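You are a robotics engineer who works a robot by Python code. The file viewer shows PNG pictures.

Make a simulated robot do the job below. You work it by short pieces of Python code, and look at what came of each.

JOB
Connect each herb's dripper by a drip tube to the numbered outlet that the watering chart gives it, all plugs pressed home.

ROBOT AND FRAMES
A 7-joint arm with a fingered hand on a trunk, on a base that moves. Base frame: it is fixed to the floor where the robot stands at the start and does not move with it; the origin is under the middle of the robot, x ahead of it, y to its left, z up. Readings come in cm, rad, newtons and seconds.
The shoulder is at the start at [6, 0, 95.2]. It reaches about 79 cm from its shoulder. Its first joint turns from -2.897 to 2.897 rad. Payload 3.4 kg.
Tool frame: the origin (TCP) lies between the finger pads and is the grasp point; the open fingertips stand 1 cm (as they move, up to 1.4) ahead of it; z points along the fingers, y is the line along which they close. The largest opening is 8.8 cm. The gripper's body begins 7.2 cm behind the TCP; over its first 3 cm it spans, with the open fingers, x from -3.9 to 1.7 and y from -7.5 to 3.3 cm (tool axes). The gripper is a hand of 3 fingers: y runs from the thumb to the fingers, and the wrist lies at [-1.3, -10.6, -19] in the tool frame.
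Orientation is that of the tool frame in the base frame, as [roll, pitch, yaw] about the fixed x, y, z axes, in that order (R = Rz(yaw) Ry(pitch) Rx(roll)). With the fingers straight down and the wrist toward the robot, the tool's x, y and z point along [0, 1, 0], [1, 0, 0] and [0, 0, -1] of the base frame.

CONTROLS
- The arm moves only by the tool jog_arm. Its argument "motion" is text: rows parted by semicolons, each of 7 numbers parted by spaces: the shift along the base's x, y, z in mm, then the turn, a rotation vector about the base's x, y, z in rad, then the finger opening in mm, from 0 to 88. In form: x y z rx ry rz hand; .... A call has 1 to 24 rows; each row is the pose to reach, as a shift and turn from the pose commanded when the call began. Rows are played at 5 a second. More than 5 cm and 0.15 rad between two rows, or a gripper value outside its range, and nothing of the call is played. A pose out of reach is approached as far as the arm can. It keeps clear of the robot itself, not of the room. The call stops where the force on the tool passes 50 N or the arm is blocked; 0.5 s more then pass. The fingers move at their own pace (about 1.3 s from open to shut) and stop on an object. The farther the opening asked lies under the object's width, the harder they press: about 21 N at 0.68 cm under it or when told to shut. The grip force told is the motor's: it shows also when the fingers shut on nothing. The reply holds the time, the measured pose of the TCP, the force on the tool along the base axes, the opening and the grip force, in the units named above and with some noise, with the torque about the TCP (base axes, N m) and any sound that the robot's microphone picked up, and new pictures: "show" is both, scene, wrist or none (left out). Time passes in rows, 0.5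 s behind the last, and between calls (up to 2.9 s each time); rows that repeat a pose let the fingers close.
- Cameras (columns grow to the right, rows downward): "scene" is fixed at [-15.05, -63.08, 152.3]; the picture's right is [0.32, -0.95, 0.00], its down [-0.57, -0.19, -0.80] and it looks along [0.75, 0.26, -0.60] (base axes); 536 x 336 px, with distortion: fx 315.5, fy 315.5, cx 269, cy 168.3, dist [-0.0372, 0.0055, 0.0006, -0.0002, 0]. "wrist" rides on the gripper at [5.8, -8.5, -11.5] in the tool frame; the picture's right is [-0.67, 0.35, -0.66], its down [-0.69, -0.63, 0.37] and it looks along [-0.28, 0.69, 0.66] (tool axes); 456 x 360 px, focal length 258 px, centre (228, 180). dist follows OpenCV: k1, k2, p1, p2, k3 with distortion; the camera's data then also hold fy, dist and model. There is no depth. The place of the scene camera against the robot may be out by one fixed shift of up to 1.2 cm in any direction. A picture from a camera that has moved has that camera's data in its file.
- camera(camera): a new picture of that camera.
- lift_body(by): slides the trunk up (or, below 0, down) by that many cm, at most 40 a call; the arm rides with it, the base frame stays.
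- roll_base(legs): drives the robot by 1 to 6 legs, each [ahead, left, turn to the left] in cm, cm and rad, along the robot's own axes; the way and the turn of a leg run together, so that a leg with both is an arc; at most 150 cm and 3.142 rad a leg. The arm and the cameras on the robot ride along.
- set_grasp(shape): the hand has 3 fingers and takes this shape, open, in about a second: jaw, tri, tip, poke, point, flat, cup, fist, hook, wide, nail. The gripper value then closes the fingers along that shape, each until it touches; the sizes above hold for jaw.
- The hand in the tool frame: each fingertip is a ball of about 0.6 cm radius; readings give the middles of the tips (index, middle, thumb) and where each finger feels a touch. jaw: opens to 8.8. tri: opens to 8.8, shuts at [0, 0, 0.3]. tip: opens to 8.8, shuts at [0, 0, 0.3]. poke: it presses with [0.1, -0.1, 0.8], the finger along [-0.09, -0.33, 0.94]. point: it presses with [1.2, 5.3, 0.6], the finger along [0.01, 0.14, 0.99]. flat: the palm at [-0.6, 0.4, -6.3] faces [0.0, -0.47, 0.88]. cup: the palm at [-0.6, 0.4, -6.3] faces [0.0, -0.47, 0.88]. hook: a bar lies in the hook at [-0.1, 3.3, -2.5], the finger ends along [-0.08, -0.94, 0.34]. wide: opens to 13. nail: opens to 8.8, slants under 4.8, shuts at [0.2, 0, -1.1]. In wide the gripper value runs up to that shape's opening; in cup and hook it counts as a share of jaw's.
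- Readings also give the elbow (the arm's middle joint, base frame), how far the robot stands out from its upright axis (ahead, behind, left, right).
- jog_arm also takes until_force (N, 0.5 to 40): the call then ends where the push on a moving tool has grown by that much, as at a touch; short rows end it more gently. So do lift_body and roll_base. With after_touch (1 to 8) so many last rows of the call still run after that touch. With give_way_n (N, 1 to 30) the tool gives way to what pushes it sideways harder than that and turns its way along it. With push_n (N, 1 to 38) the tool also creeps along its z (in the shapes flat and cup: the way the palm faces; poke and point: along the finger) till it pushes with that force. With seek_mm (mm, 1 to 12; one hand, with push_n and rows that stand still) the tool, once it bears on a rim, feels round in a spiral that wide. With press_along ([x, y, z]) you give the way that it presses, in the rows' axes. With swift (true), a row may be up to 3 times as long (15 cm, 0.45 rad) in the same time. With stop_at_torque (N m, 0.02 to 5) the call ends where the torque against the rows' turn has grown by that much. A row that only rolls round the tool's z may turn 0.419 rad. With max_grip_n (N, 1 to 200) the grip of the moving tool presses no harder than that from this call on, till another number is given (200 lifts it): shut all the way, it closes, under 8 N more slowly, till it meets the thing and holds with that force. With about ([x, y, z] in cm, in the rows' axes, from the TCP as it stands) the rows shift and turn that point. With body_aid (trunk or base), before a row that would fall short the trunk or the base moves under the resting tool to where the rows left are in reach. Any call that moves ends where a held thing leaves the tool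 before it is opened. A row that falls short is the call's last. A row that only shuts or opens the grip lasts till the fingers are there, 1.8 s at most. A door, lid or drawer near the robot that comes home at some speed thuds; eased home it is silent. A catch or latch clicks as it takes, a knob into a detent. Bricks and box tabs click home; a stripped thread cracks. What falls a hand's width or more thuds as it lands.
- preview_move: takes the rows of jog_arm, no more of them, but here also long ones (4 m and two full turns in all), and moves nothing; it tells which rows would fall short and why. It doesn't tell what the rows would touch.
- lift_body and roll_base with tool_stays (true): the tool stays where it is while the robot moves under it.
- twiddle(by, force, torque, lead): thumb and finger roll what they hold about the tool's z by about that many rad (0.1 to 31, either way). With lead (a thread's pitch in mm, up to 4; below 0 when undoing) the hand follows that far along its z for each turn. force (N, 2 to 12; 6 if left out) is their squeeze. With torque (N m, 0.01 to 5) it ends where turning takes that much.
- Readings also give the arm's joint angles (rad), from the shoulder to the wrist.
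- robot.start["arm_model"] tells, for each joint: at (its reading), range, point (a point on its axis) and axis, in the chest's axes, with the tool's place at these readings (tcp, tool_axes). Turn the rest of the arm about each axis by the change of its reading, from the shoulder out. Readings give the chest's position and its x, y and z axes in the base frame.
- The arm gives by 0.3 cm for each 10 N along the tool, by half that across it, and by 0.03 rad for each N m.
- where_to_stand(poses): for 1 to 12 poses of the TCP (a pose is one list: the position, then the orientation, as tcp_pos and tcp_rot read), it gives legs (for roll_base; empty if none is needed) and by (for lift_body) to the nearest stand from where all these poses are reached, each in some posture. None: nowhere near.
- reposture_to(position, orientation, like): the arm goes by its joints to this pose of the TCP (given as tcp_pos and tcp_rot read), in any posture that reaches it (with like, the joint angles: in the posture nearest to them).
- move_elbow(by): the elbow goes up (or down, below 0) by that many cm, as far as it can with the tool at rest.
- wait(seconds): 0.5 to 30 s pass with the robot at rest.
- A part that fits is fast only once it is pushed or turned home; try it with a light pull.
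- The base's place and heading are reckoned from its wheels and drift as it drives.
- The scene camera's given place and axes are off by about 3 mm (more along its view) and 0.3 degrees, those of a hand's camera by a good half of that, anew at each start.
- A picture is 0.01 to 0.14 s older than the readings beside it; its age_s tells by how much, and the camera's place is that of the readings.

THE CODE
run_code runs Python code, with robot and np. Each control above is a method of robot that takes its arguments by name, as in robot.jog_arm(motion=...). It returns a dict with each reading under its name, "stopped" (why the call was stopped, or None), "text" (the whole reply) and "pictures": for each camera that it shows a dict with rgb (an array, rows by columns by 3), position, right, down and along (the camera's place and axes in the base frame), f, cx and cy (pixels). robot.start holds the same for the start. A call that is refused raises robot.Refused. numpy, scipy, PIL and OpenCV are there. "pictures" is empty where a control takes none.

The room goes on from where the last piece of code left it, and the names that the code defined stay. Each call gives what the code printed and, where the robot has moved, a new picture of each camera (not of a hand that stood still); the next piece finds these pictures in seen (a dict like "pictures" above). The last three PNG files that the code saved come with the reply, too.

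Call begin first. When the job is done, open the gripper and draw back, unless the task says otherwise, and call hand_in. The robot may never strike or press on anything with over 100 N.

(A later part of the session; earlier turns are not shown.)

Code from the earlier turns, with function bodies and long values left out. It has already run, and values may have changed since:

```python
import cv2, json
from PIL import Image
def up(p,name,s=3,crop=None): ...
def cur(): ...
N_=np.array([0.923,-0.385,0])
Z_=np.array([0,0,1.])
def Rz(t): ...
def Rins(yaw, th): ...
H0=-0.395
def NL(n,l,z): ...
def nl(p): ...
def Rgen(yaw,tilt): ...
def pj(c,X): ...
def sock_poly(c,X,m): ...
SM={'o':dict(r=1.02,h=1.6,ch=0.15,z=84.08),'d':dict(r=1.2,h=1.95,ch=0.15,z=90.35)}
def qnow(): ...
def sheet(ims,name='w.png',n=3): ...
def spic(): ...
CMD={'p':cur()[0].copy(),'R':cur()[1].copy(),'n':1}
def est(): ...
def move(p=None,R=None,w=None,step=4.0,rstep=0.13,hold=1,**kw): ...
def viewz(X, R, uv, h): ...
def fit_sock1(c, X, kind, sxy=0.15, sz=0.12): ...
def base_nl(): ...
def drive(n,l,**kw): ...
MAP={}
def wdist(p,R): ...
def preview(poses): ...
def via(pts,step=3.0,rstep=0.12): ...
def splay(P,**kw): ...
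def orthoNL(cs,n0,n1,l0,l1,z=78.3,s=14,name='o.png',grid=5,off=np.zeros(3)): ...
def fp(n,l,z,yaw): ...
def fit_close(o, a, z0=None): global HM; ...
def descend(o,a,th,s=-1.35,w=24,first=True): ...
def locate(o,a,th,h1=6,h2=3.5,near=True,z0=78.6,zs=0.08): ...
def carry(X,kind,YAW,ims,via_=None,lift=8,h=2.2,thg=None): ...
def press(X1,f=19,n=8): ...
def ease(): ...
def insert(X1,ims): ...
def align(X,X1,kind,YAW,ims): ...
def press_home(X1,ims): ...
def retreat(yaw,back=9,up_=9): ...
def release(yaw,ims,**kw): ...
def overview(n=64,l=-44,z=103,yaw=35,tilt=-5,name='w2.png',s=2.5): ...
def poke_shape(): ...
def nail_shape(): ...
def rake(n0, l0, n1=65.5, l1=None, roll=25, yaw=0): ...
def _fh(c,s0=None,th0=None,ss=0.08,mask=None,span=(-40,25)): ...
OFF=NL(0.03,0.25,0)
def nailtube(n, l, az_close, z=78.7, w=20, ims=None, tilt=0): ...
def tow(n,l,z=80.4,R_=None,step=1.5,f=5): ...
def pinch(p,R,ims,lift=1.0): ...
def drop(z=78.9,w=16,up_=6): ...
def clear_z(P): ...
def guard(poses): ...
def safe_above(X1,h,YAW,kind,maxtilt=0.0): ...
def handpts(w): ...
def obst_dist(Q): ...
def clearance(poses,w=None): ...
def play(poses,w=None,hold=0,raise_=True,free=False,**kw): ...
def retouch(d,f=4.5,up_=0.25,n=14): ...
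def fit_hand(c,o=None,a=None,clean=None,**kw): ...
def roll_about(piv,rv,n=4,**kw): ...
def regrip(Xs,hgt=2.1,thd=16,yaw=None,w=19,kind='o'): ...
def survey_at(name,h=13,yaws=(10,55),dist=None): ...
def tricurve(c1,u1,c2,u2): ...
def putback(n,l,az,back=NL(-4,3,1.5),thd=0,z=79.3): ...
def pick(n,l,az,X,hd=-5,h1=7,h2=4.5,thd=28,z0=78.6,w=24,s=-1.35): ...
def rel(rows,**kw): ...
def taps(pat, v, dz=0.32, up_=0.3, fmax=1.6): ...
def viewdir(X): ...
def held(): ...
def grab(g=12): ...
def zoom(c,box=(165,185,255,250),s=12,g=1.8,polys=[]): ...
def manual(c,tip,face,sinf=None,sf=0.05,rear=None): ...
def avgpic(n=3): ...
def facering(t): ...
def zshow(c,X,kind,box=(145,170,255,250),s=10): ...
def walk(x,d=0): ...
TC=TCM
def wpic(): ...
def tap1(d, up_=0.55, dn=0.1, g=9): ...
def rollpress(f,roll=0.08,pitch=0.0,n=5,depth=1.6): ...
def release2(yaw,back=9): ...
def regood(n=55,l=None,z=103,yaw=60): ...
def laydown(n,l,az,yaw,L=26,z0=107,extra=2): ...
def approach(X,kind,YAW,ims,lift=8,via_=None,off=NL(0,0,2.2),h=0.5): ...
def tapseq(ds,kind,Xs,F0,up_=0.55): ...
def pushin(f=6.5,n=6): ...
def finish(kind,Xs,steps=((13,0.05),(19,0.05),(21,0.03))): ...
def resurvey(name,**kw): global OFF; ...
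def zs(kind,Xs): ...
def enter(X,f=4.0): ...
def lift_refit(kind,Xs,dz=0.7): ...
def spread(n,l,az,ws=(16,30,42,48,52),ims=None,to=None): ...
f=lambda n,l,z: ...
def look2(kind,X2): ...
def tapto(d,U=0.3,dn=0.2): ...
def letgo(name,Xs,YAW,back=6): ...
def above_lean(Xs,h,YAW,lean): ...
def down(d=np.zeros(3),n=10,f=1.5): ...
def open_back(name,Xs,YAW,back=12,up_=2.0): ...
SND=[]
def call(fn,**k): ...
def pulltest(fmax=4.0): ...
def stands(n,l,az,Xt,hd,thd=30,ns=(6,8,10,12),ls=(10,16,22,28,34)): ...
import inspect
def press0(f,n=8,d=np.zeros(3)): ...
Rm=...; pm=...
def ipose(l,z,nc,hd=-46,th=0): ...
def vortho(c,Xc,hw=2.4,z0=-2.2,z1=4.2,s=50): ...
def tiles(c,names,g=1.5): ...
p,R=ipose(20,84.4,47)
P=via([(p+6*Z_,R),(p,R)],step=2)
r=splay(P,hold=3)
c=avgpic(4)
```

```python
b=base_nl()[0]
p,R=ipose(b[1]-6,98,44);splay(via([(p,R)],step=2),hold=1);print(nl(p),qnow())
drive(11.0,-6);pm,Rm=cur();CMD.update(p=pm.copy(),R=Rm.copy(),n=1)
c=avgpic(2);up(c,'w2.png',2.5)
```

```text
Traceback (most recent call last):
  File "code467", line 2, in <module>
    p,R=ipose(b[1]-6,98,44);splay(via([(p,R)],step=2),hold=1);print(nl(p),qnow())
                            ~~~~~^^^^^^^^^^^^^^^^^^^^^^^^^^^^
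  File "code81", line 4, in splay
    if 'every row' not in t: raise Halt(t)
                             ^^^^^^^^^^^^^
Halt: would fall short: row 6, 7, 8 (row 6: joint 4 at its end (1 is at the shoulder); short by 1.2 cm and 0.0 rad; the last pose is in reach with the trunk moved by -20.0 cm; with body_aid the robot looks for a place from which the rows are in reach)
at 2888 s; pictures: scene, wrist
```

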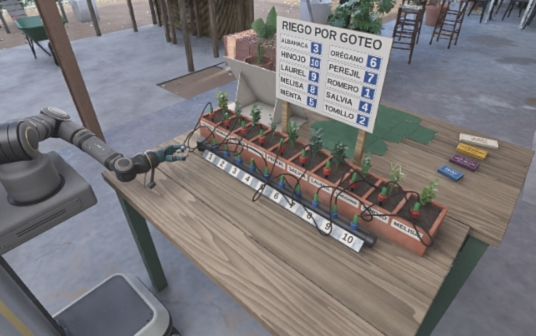

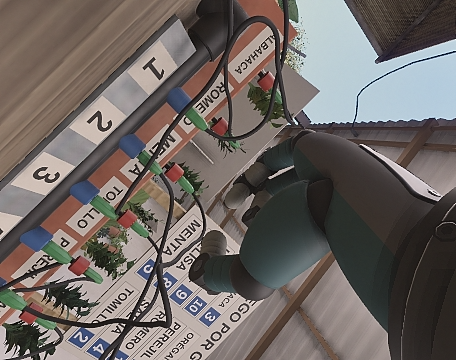

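```python
def sync():
    pm,Rm=cur();CMD.update(p=pm.copy(),R=Rm.copy(),n=1)
p,R=est();splay(via([(p+3*Z_,R)],step=2),hold=1)
drive(2.0,31.6);sync()
p,R=ipose(24,94,40);splay(via([(p,R)],step=2),hold=1);print(nl(p),qnow())
drive(2.0,-4);sync();print(nl(cur()[0]))
c=avgpic(2);up(c,'w2.png',2.5)
```

```text
base (array([ 1.65, 31.59]), -0.398) None
[54.44 21.51 99.8 ] [-1.21  1.58 -1.25  2.38  0.36 -1.06 -0.24]
base (array([ 1.92, -4.54]), -0.403) None
[ 54.83 -14.77  99.97]
at 2894 s; pictures: scene, wrist, w2.png
```

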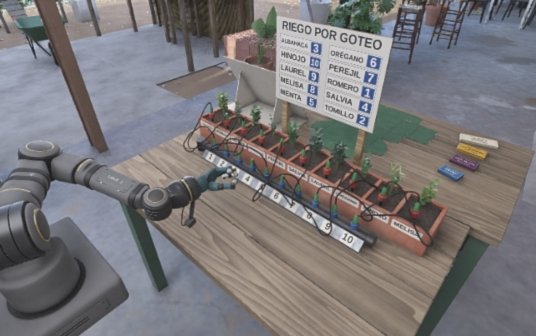

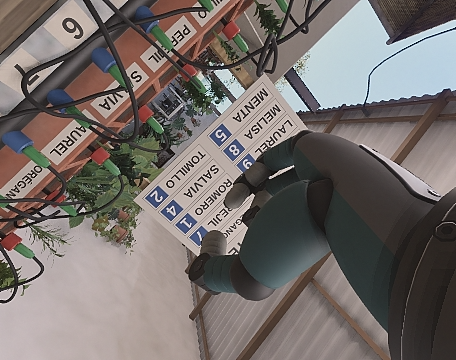

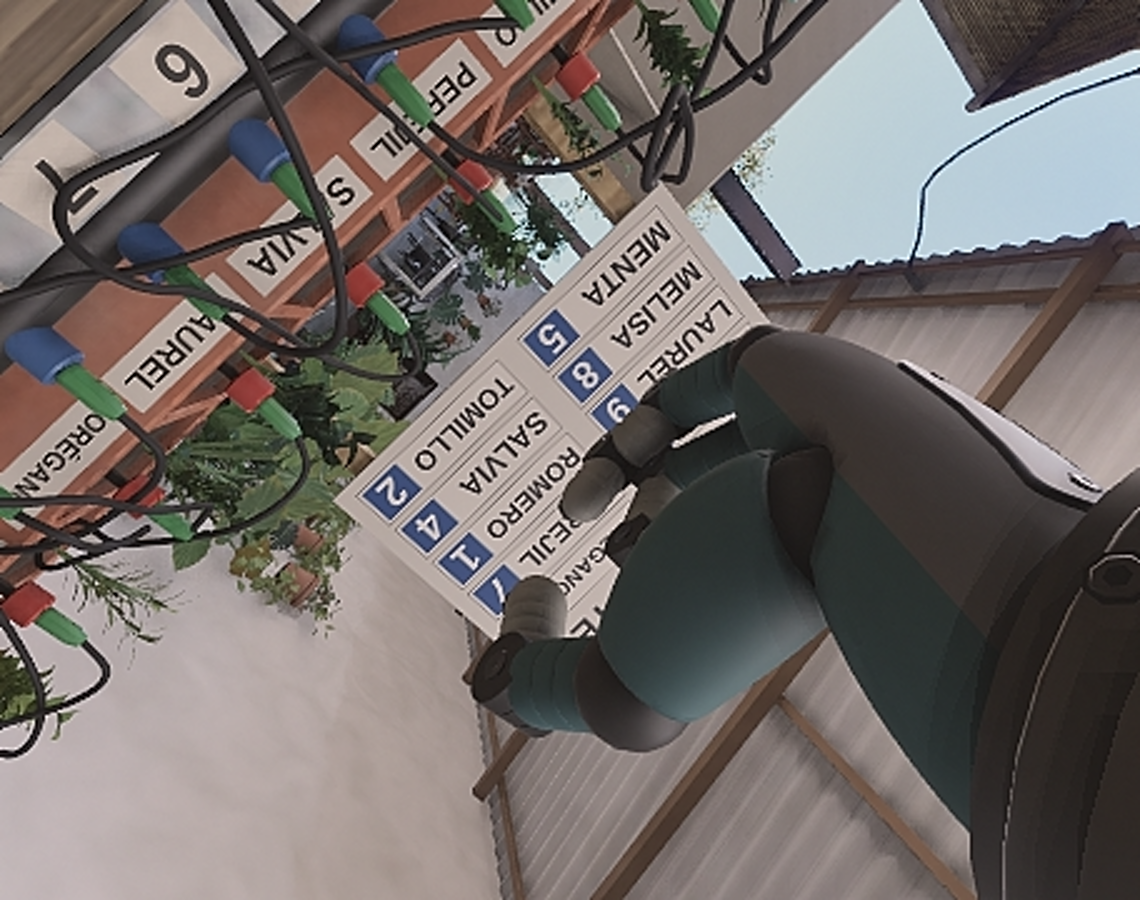

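```python
p,R=ipose(-13,90.6,48);r=splay(via([(p,R)],step=2),hold=3,until_force=4);print(qnow(),r.get('mean force'))
c=avgpic(4);A=tiles(c,['d4','d5','d6','d7','d8'])
p,R=ipose(-12,84.4,46);r=splay(via([(p,R)],step=2),hold=3,until_force=4);print(qnow(),r.get('mean force'))
c=avgpic(4);sheet(A+tiles(c,['o4','o5','o6','o7','o8']),n=5);up(c,'w2.png',2.5)
```

```text
[-1.    1.67 -1.24  2.03  0.43 -0.95 -0.31] [0.2, 0.15, -0.12]
[-1.04  1.77 -1.1   2.    0.64 -0.96 -0.4 ] [0.24, -0.1, 0.27]
at 2901 s; pictures: scene, wrist, w.png, w2.png
```

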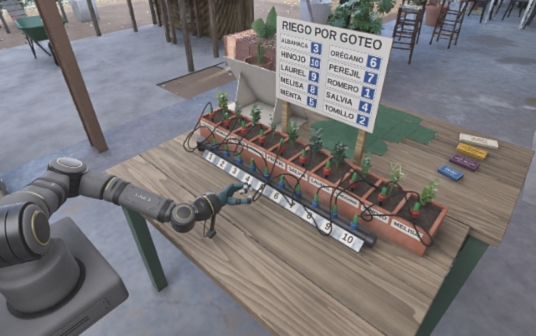

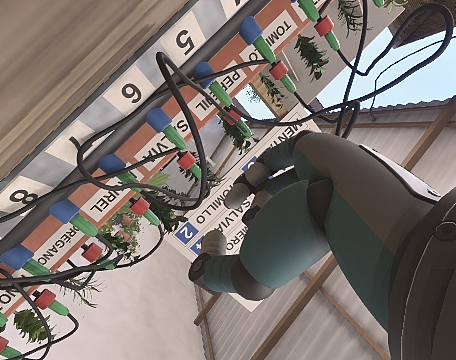

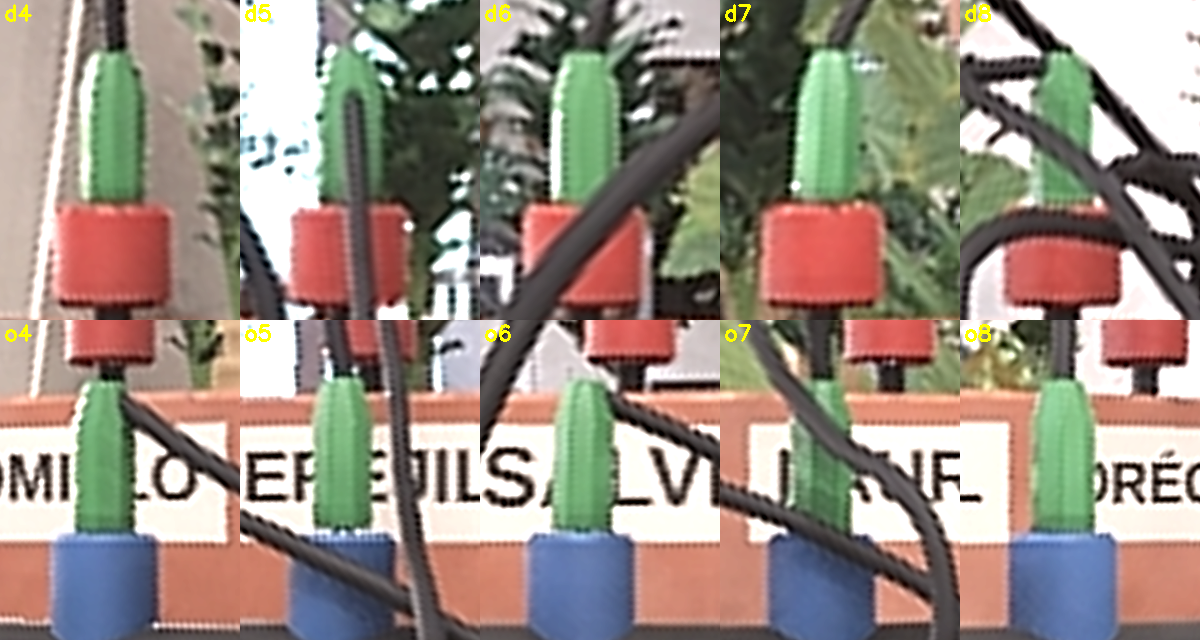

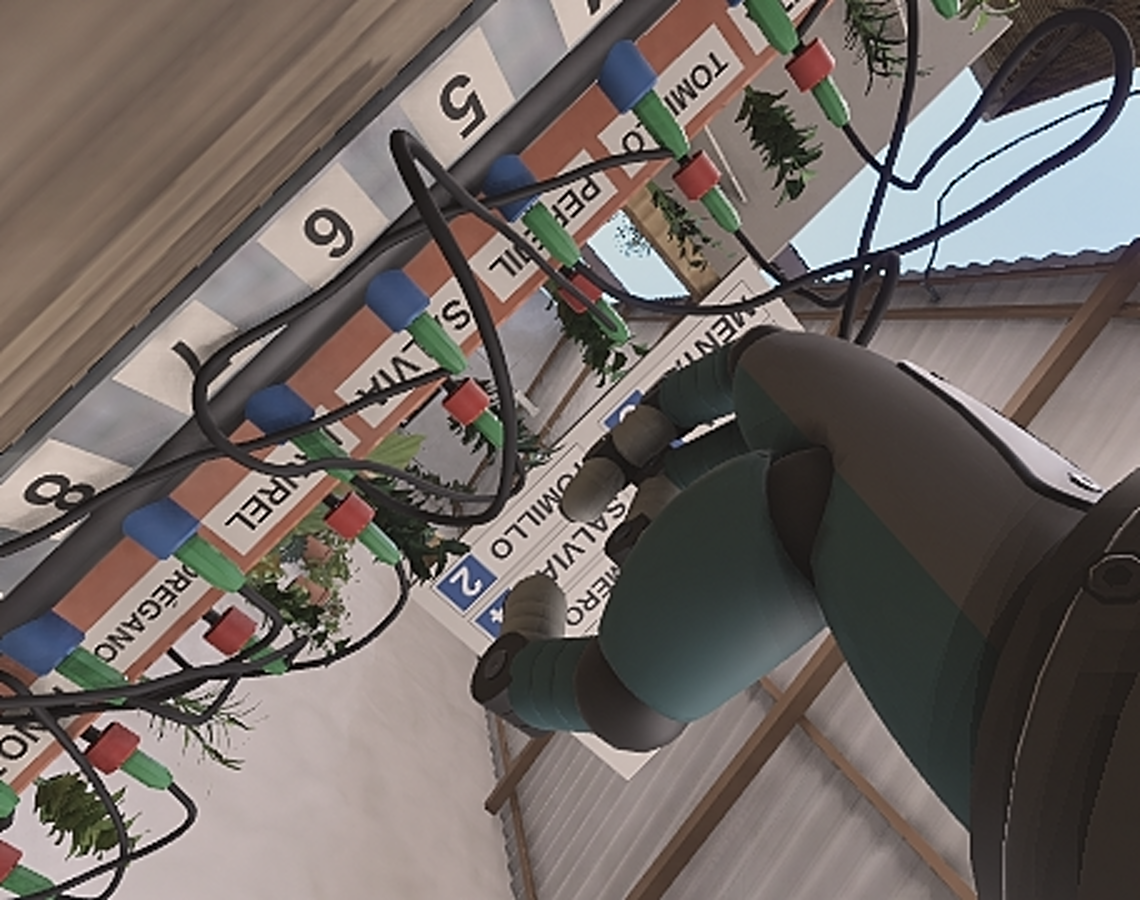

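```python
p,R=ipose(-12,94,40);splay(via([(est()[0]-5*N_,R),(p,R)],step=2),hold=1)
drive(2.0,-34);sync();print(nl(cur()[0]))
p,R=ipose(-43,90.6,46);r=splay(via([(p,R)],step=2),hold=3,until_force=4);print(qnow(),r.get('mean force'))
c=avgpic(4);A=tiles(c,['d7','d8','d9','d10']);up(c,'w3.png',2.5)
p,R=ipose(-36,84.4,44);r=splay(via([(p,R)],step=2),hold=3,until_force=4);print(qnow(),r.get('mean force'))
c=avgpic(4);sheet(A+tiles(c,['o7','o8','o9','o10']),n=4);up(c,'w2.png',2.5)
```

```text
base (array([  2.15, -34.54]), -0.405) None
[ 54.64 -44.52  99.54]
[-1.05  1.66 -1.23  2.12  0.42 -0.98 -0.29] [0.34, 0.14, -0.34]
[-1.28  1.73 -1.04  2.09  0.77 -0.85 -0.49] [-0.16, 0.13, 0.21]
at 2914 s; pictures: scene, wrist, w3.png, w.png, w2.png
```

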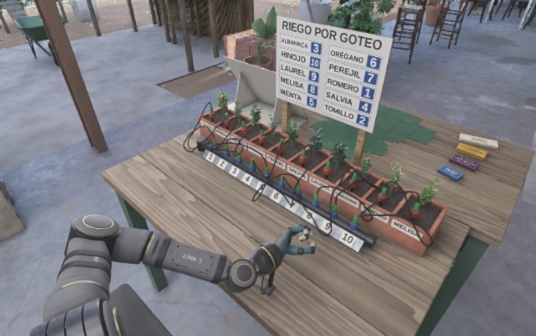

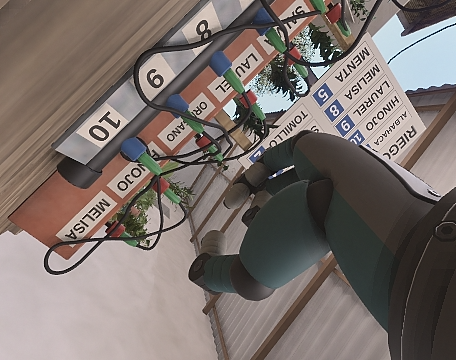

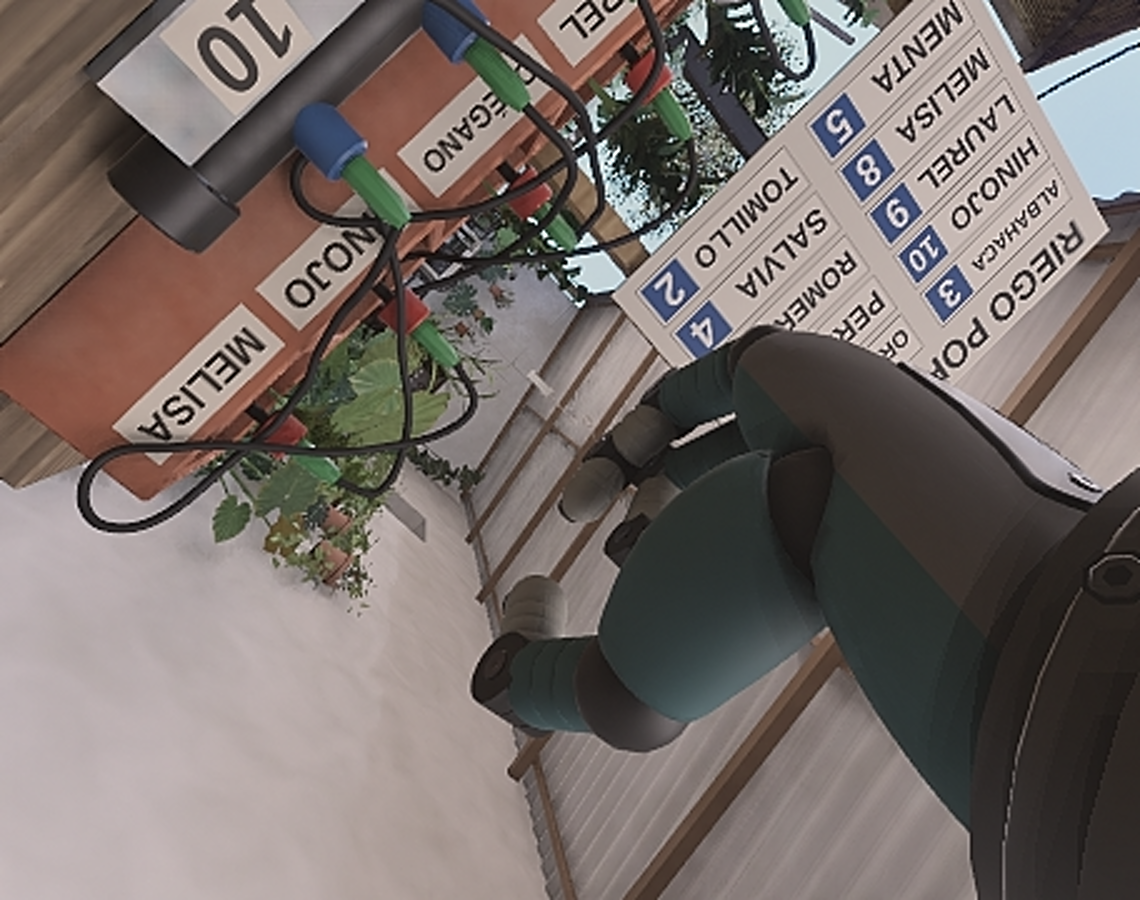

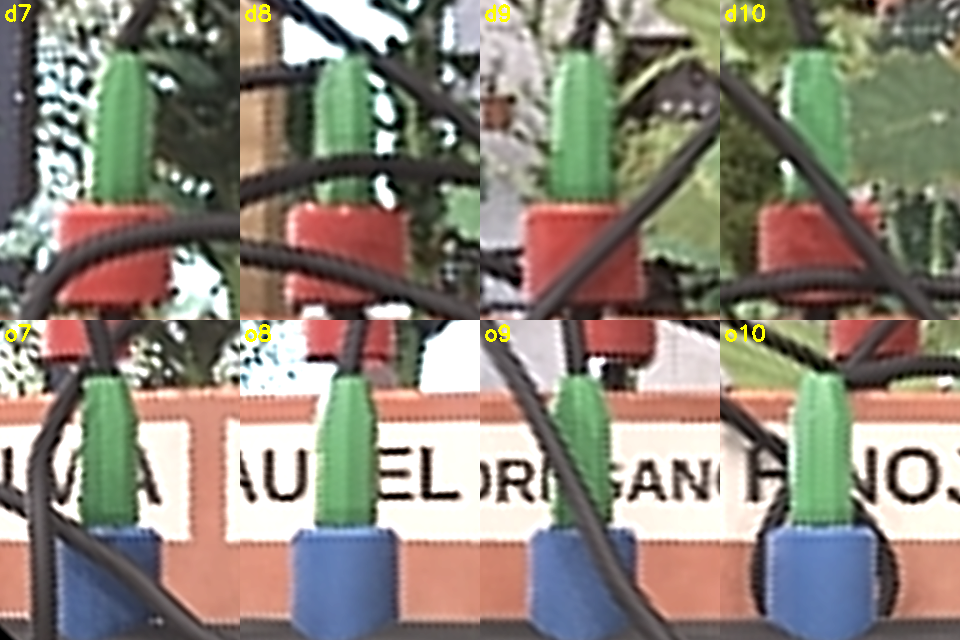

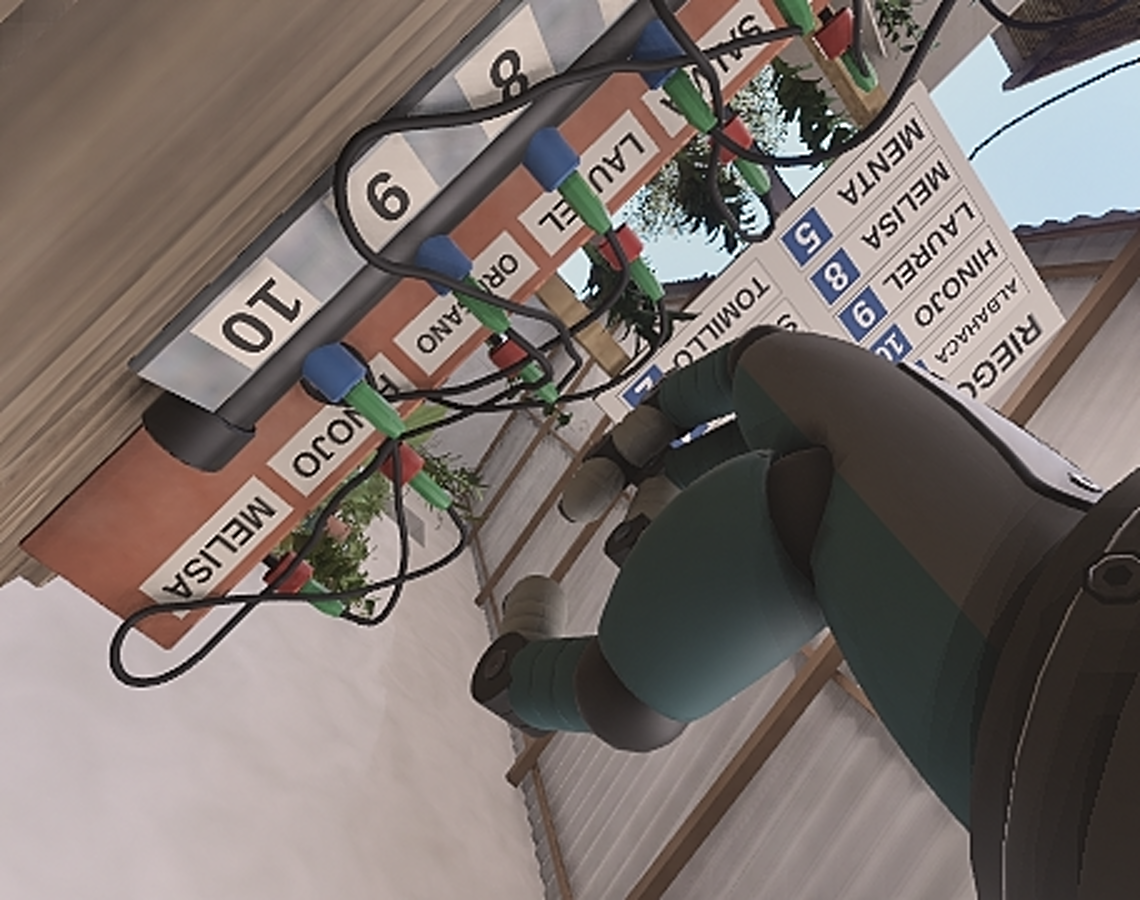

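```python
p,R=est();splay(via([(p-4*N_+4*Z_,R),(p-2*N_+14*Z_,R)],step=2),hold=1);print(qnow())
for yaw,tilt,pos in ((40,-20,NL(66,-44,110)),(20,-10,NL(68,-40,112)),(50,-10,NL(64,-46,110)),(45,-35,NL(68,-46,108))):
    R2=Rgen(yaw,tilt);print(yaw,tilt,preview(via([(pos,R2)])),nl(pos+R2@TC['position']),nl(R2@TC['along']))
```

```text
[-1.41  1.4  -1.37  2.38  0.27 -0.84 -0.36]
40 -20 every row is in reach [ 53.28 -42.3  119.12] [ 0.85  0.06 -0.52]
20 -10 every row is in reach [ 57.22 -35.67 122.63] [ 0.79 -0.14 -0.6 ]
50 -10 every row is in reach [ 52.5  -47.64 120.63] [ 0.75  0.27 -0.6 ]
45 -35 every row is in reach [ 53.74 -43.97 114.35] [ 0.92  0.05 -0.38]
at 2916 s; pictures: scene, wrist
```

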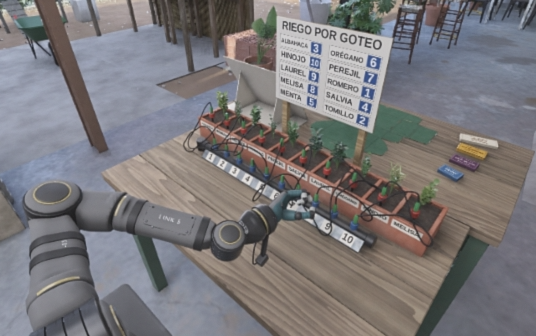

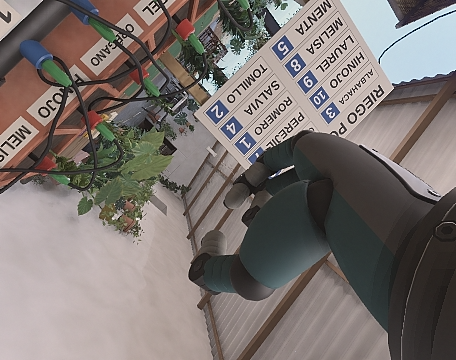

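```python
VS=[]
for i,(T,yaw,tilt) in enumerate(((NL(78,-38,90),25,-15),(NL(78,-30,90),0,-15))):
    R2=Rgen(yaw,tilt);p2=viewz(T,R2,(115,170),17);print(nl(p2),nl(p2+R2@TC['position']),wdist(p2,R2))
    p,R=est()
    splay(via([(p+max(0,106-p[2])*Z_,R),(p2,R2)]),hold=2);c=avgpic(3);VS.append(c);up(c,'w%d.png'%(i+2),2.8)
```

```text
[ 72.5  -43.51 105.99] [ 61.   -39.32 115.9 ] 56.19424148593583
[ 70.69 -32.67 105.99] [ 62.04 -24.   115.9 ] 54.32057686685902
at 2923 s; pictures: scene, wrist, w2.png, w3.png
```

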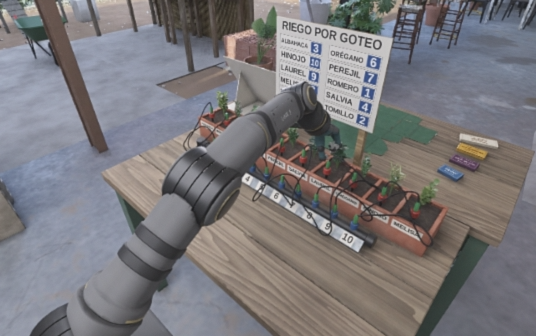

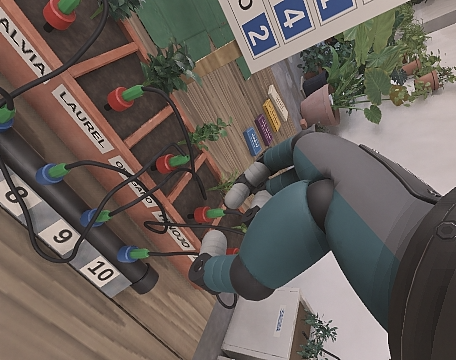

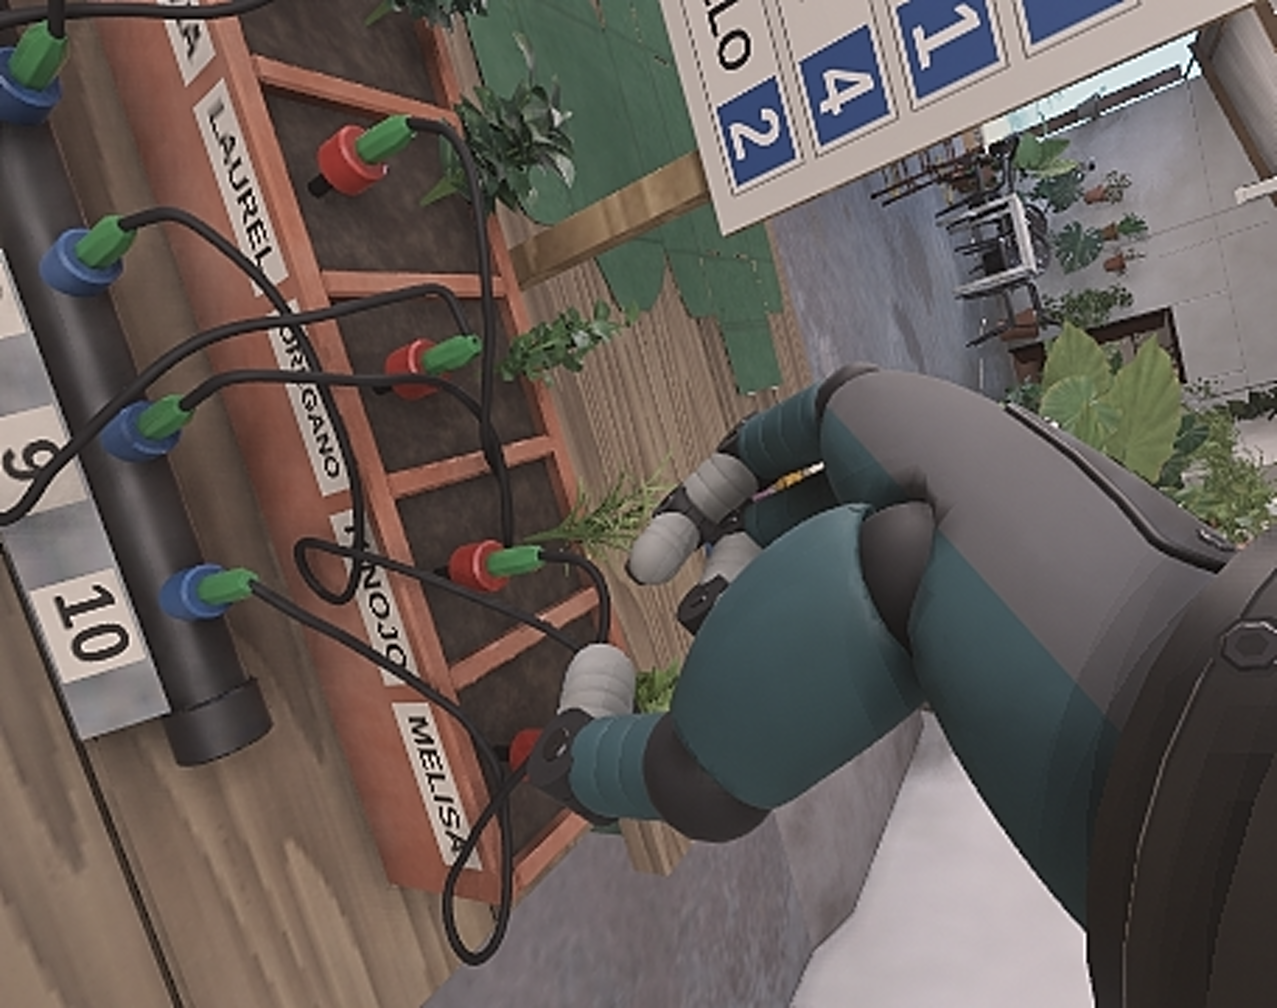

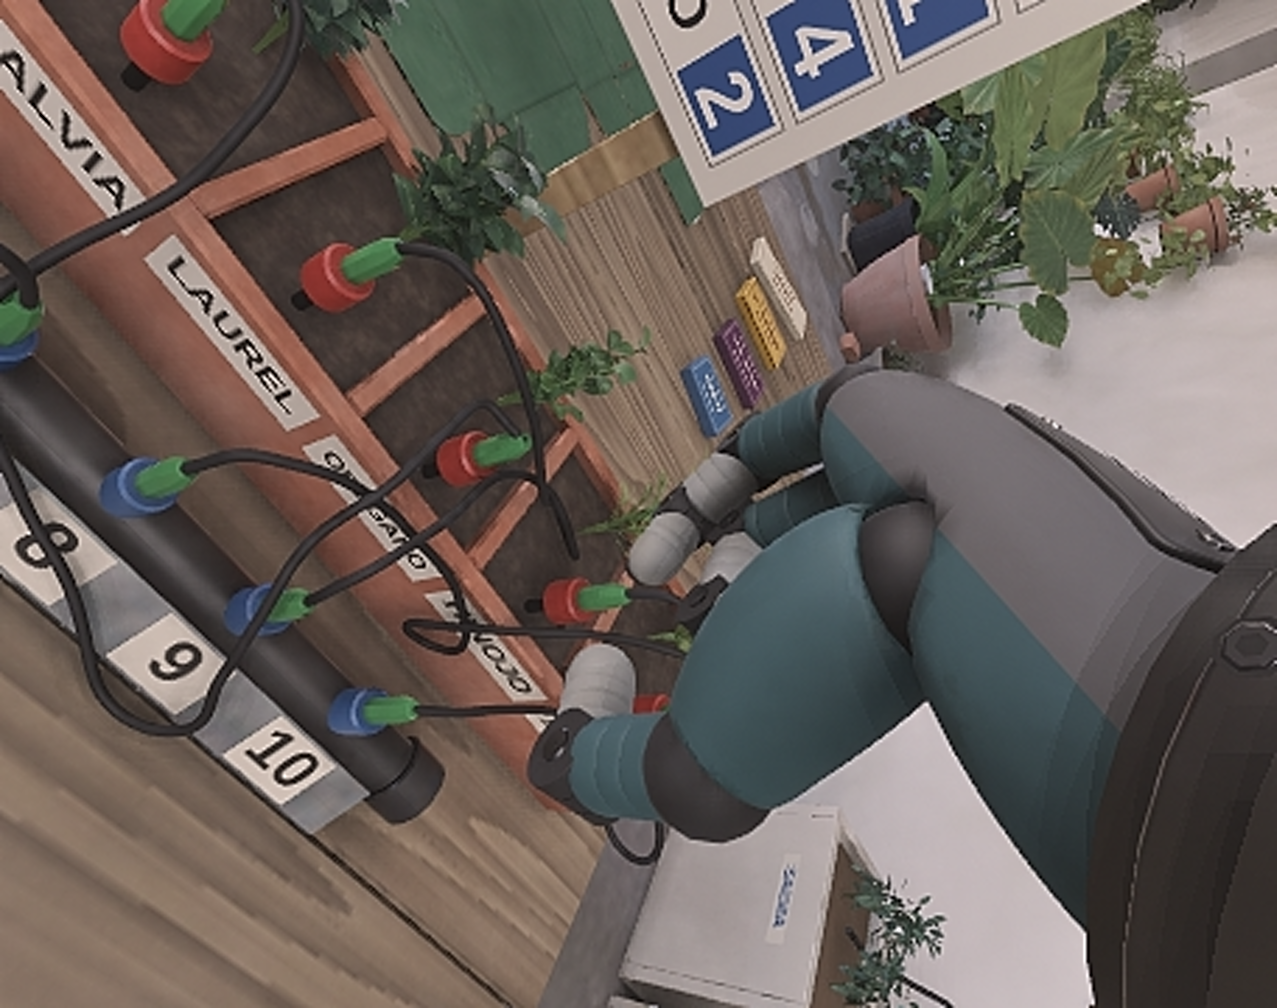

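```python
p,R=est();splay(via([(p+4*Z_,R),(NL(48,-34,110),Rgen(10,-5))]),hold=1)
r=move(w=85,hold=8,free=True,max_grip_n=200);print(r['width'],nl(cur()[0]))
drive(-8,-6);sync();r=call('wait',seconds=3);print(r['text'])
s1=spic();s0=robot.start['pictures']['scene']
Image.fromarray(np.vstack([cv2.resize(k['rgb'][10:290,120:536],None,fx=2.6,fy=2.6,interpolation=cv2.INTER_CUBIC) for k in (s0,s1)])).save('w.png')
```

```text
8.08 [ 48.   -33.96 109.99]
base (array([-8.23, -5.39]), -0.396) None
time_s: 2937.4
tcp_pos: [32.87, -18.85, 110.03]
tcp_rot: [-3.14, 0.085, 1.36]
wrist_force: [0.3, 0.1, -0.4]
mean force: [-0.01, 0.02, 0.04]
moment: [-0.01, 0.02, 0.0]
width: 8.08
grip_force: 0.0
shape: nail
fingertips: [[0.0, 4.75, 0.15], [-0.83, -0.29, -4.01], [0.1, -4.92, 0.19]]
joint angles: [0.771, -0.22, 0.665, 2.068, 0.386, 0.63, -0.527]
elbow: [-3.3, -0.43, 135.72]
trunk travel left (down, up): [-57.1, 1.9]
robot x, y, heading: [-9.66, -1.83, -0.396]
stands out: [51.4, 26.2, 26.3, 27.7]
chest position: [-9.73, -1.89, 109.66]
chest axes: [[0.9232, -0.3842, 0.0005], [0.3842, 0.9232, -0.0006], [-0.0003, 0.0007, 1.0]]
stops so far: 1, the hardest at 74 N
at 2937 s; pictures: scene, wrist, w.png
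```

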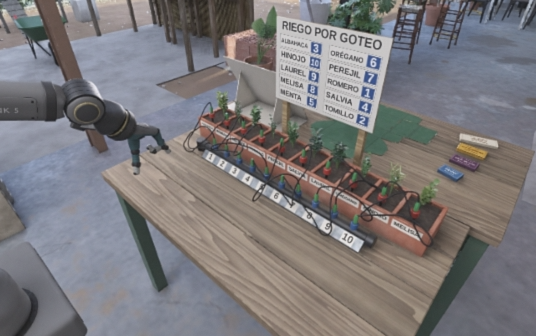

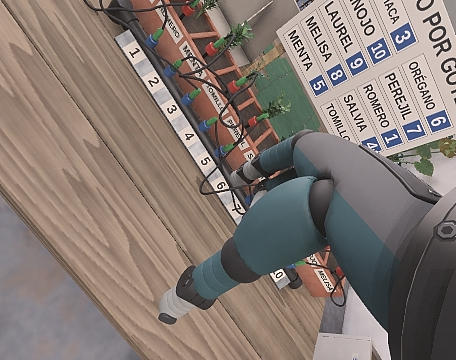

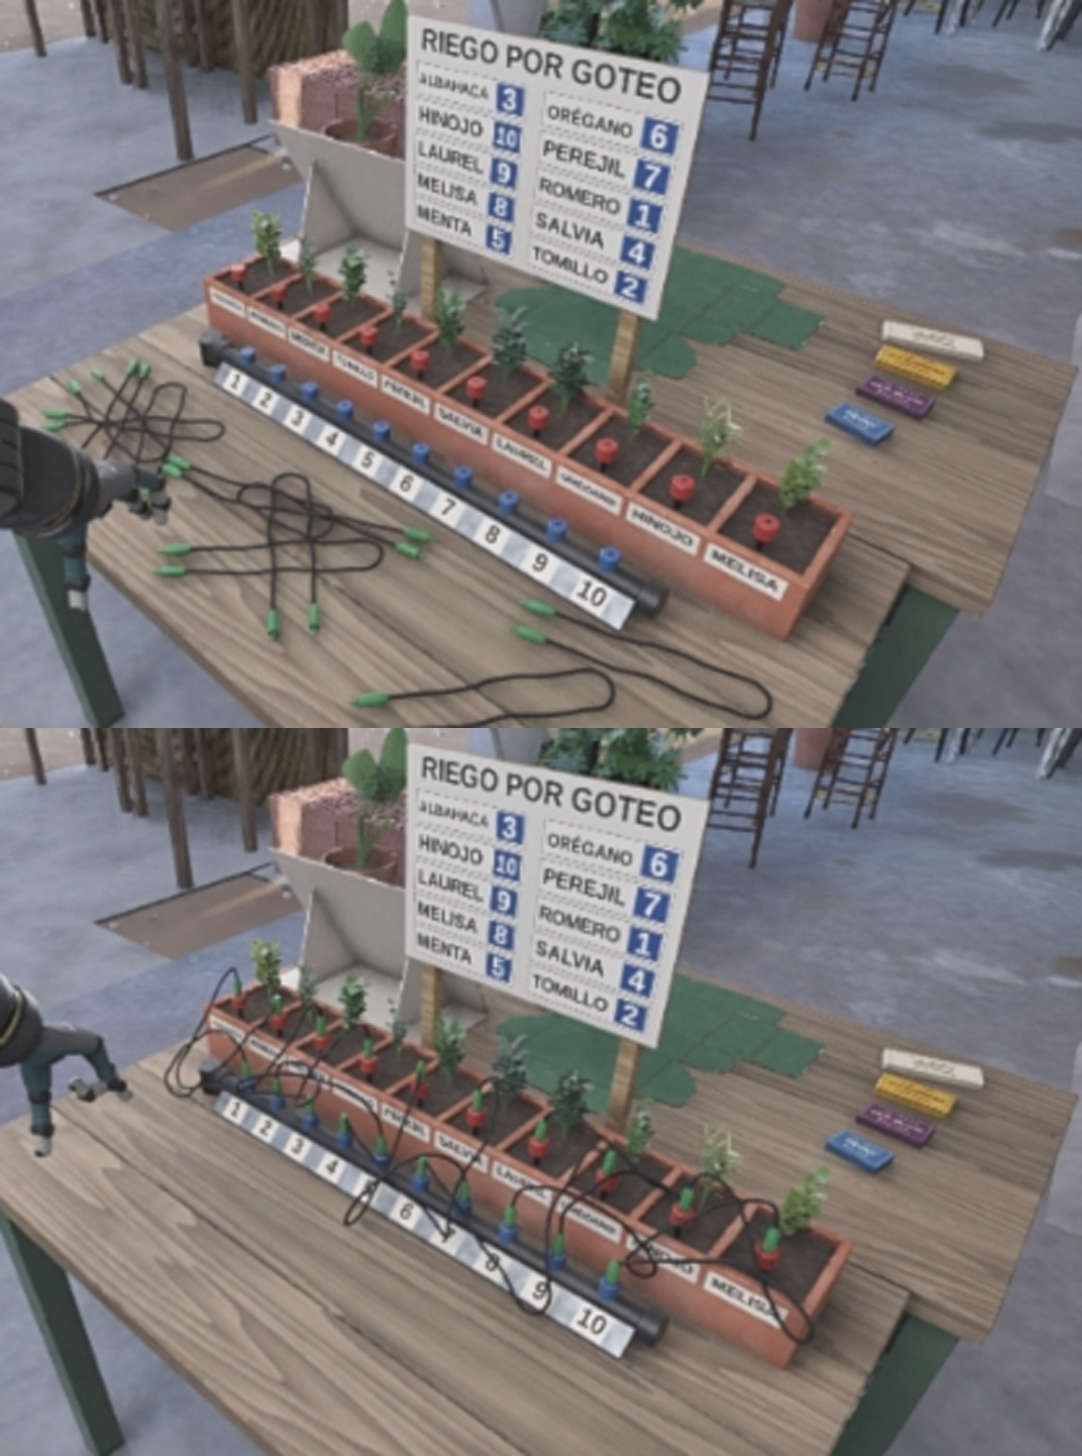

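Request:
hand_in()

```text
Handed in.
```

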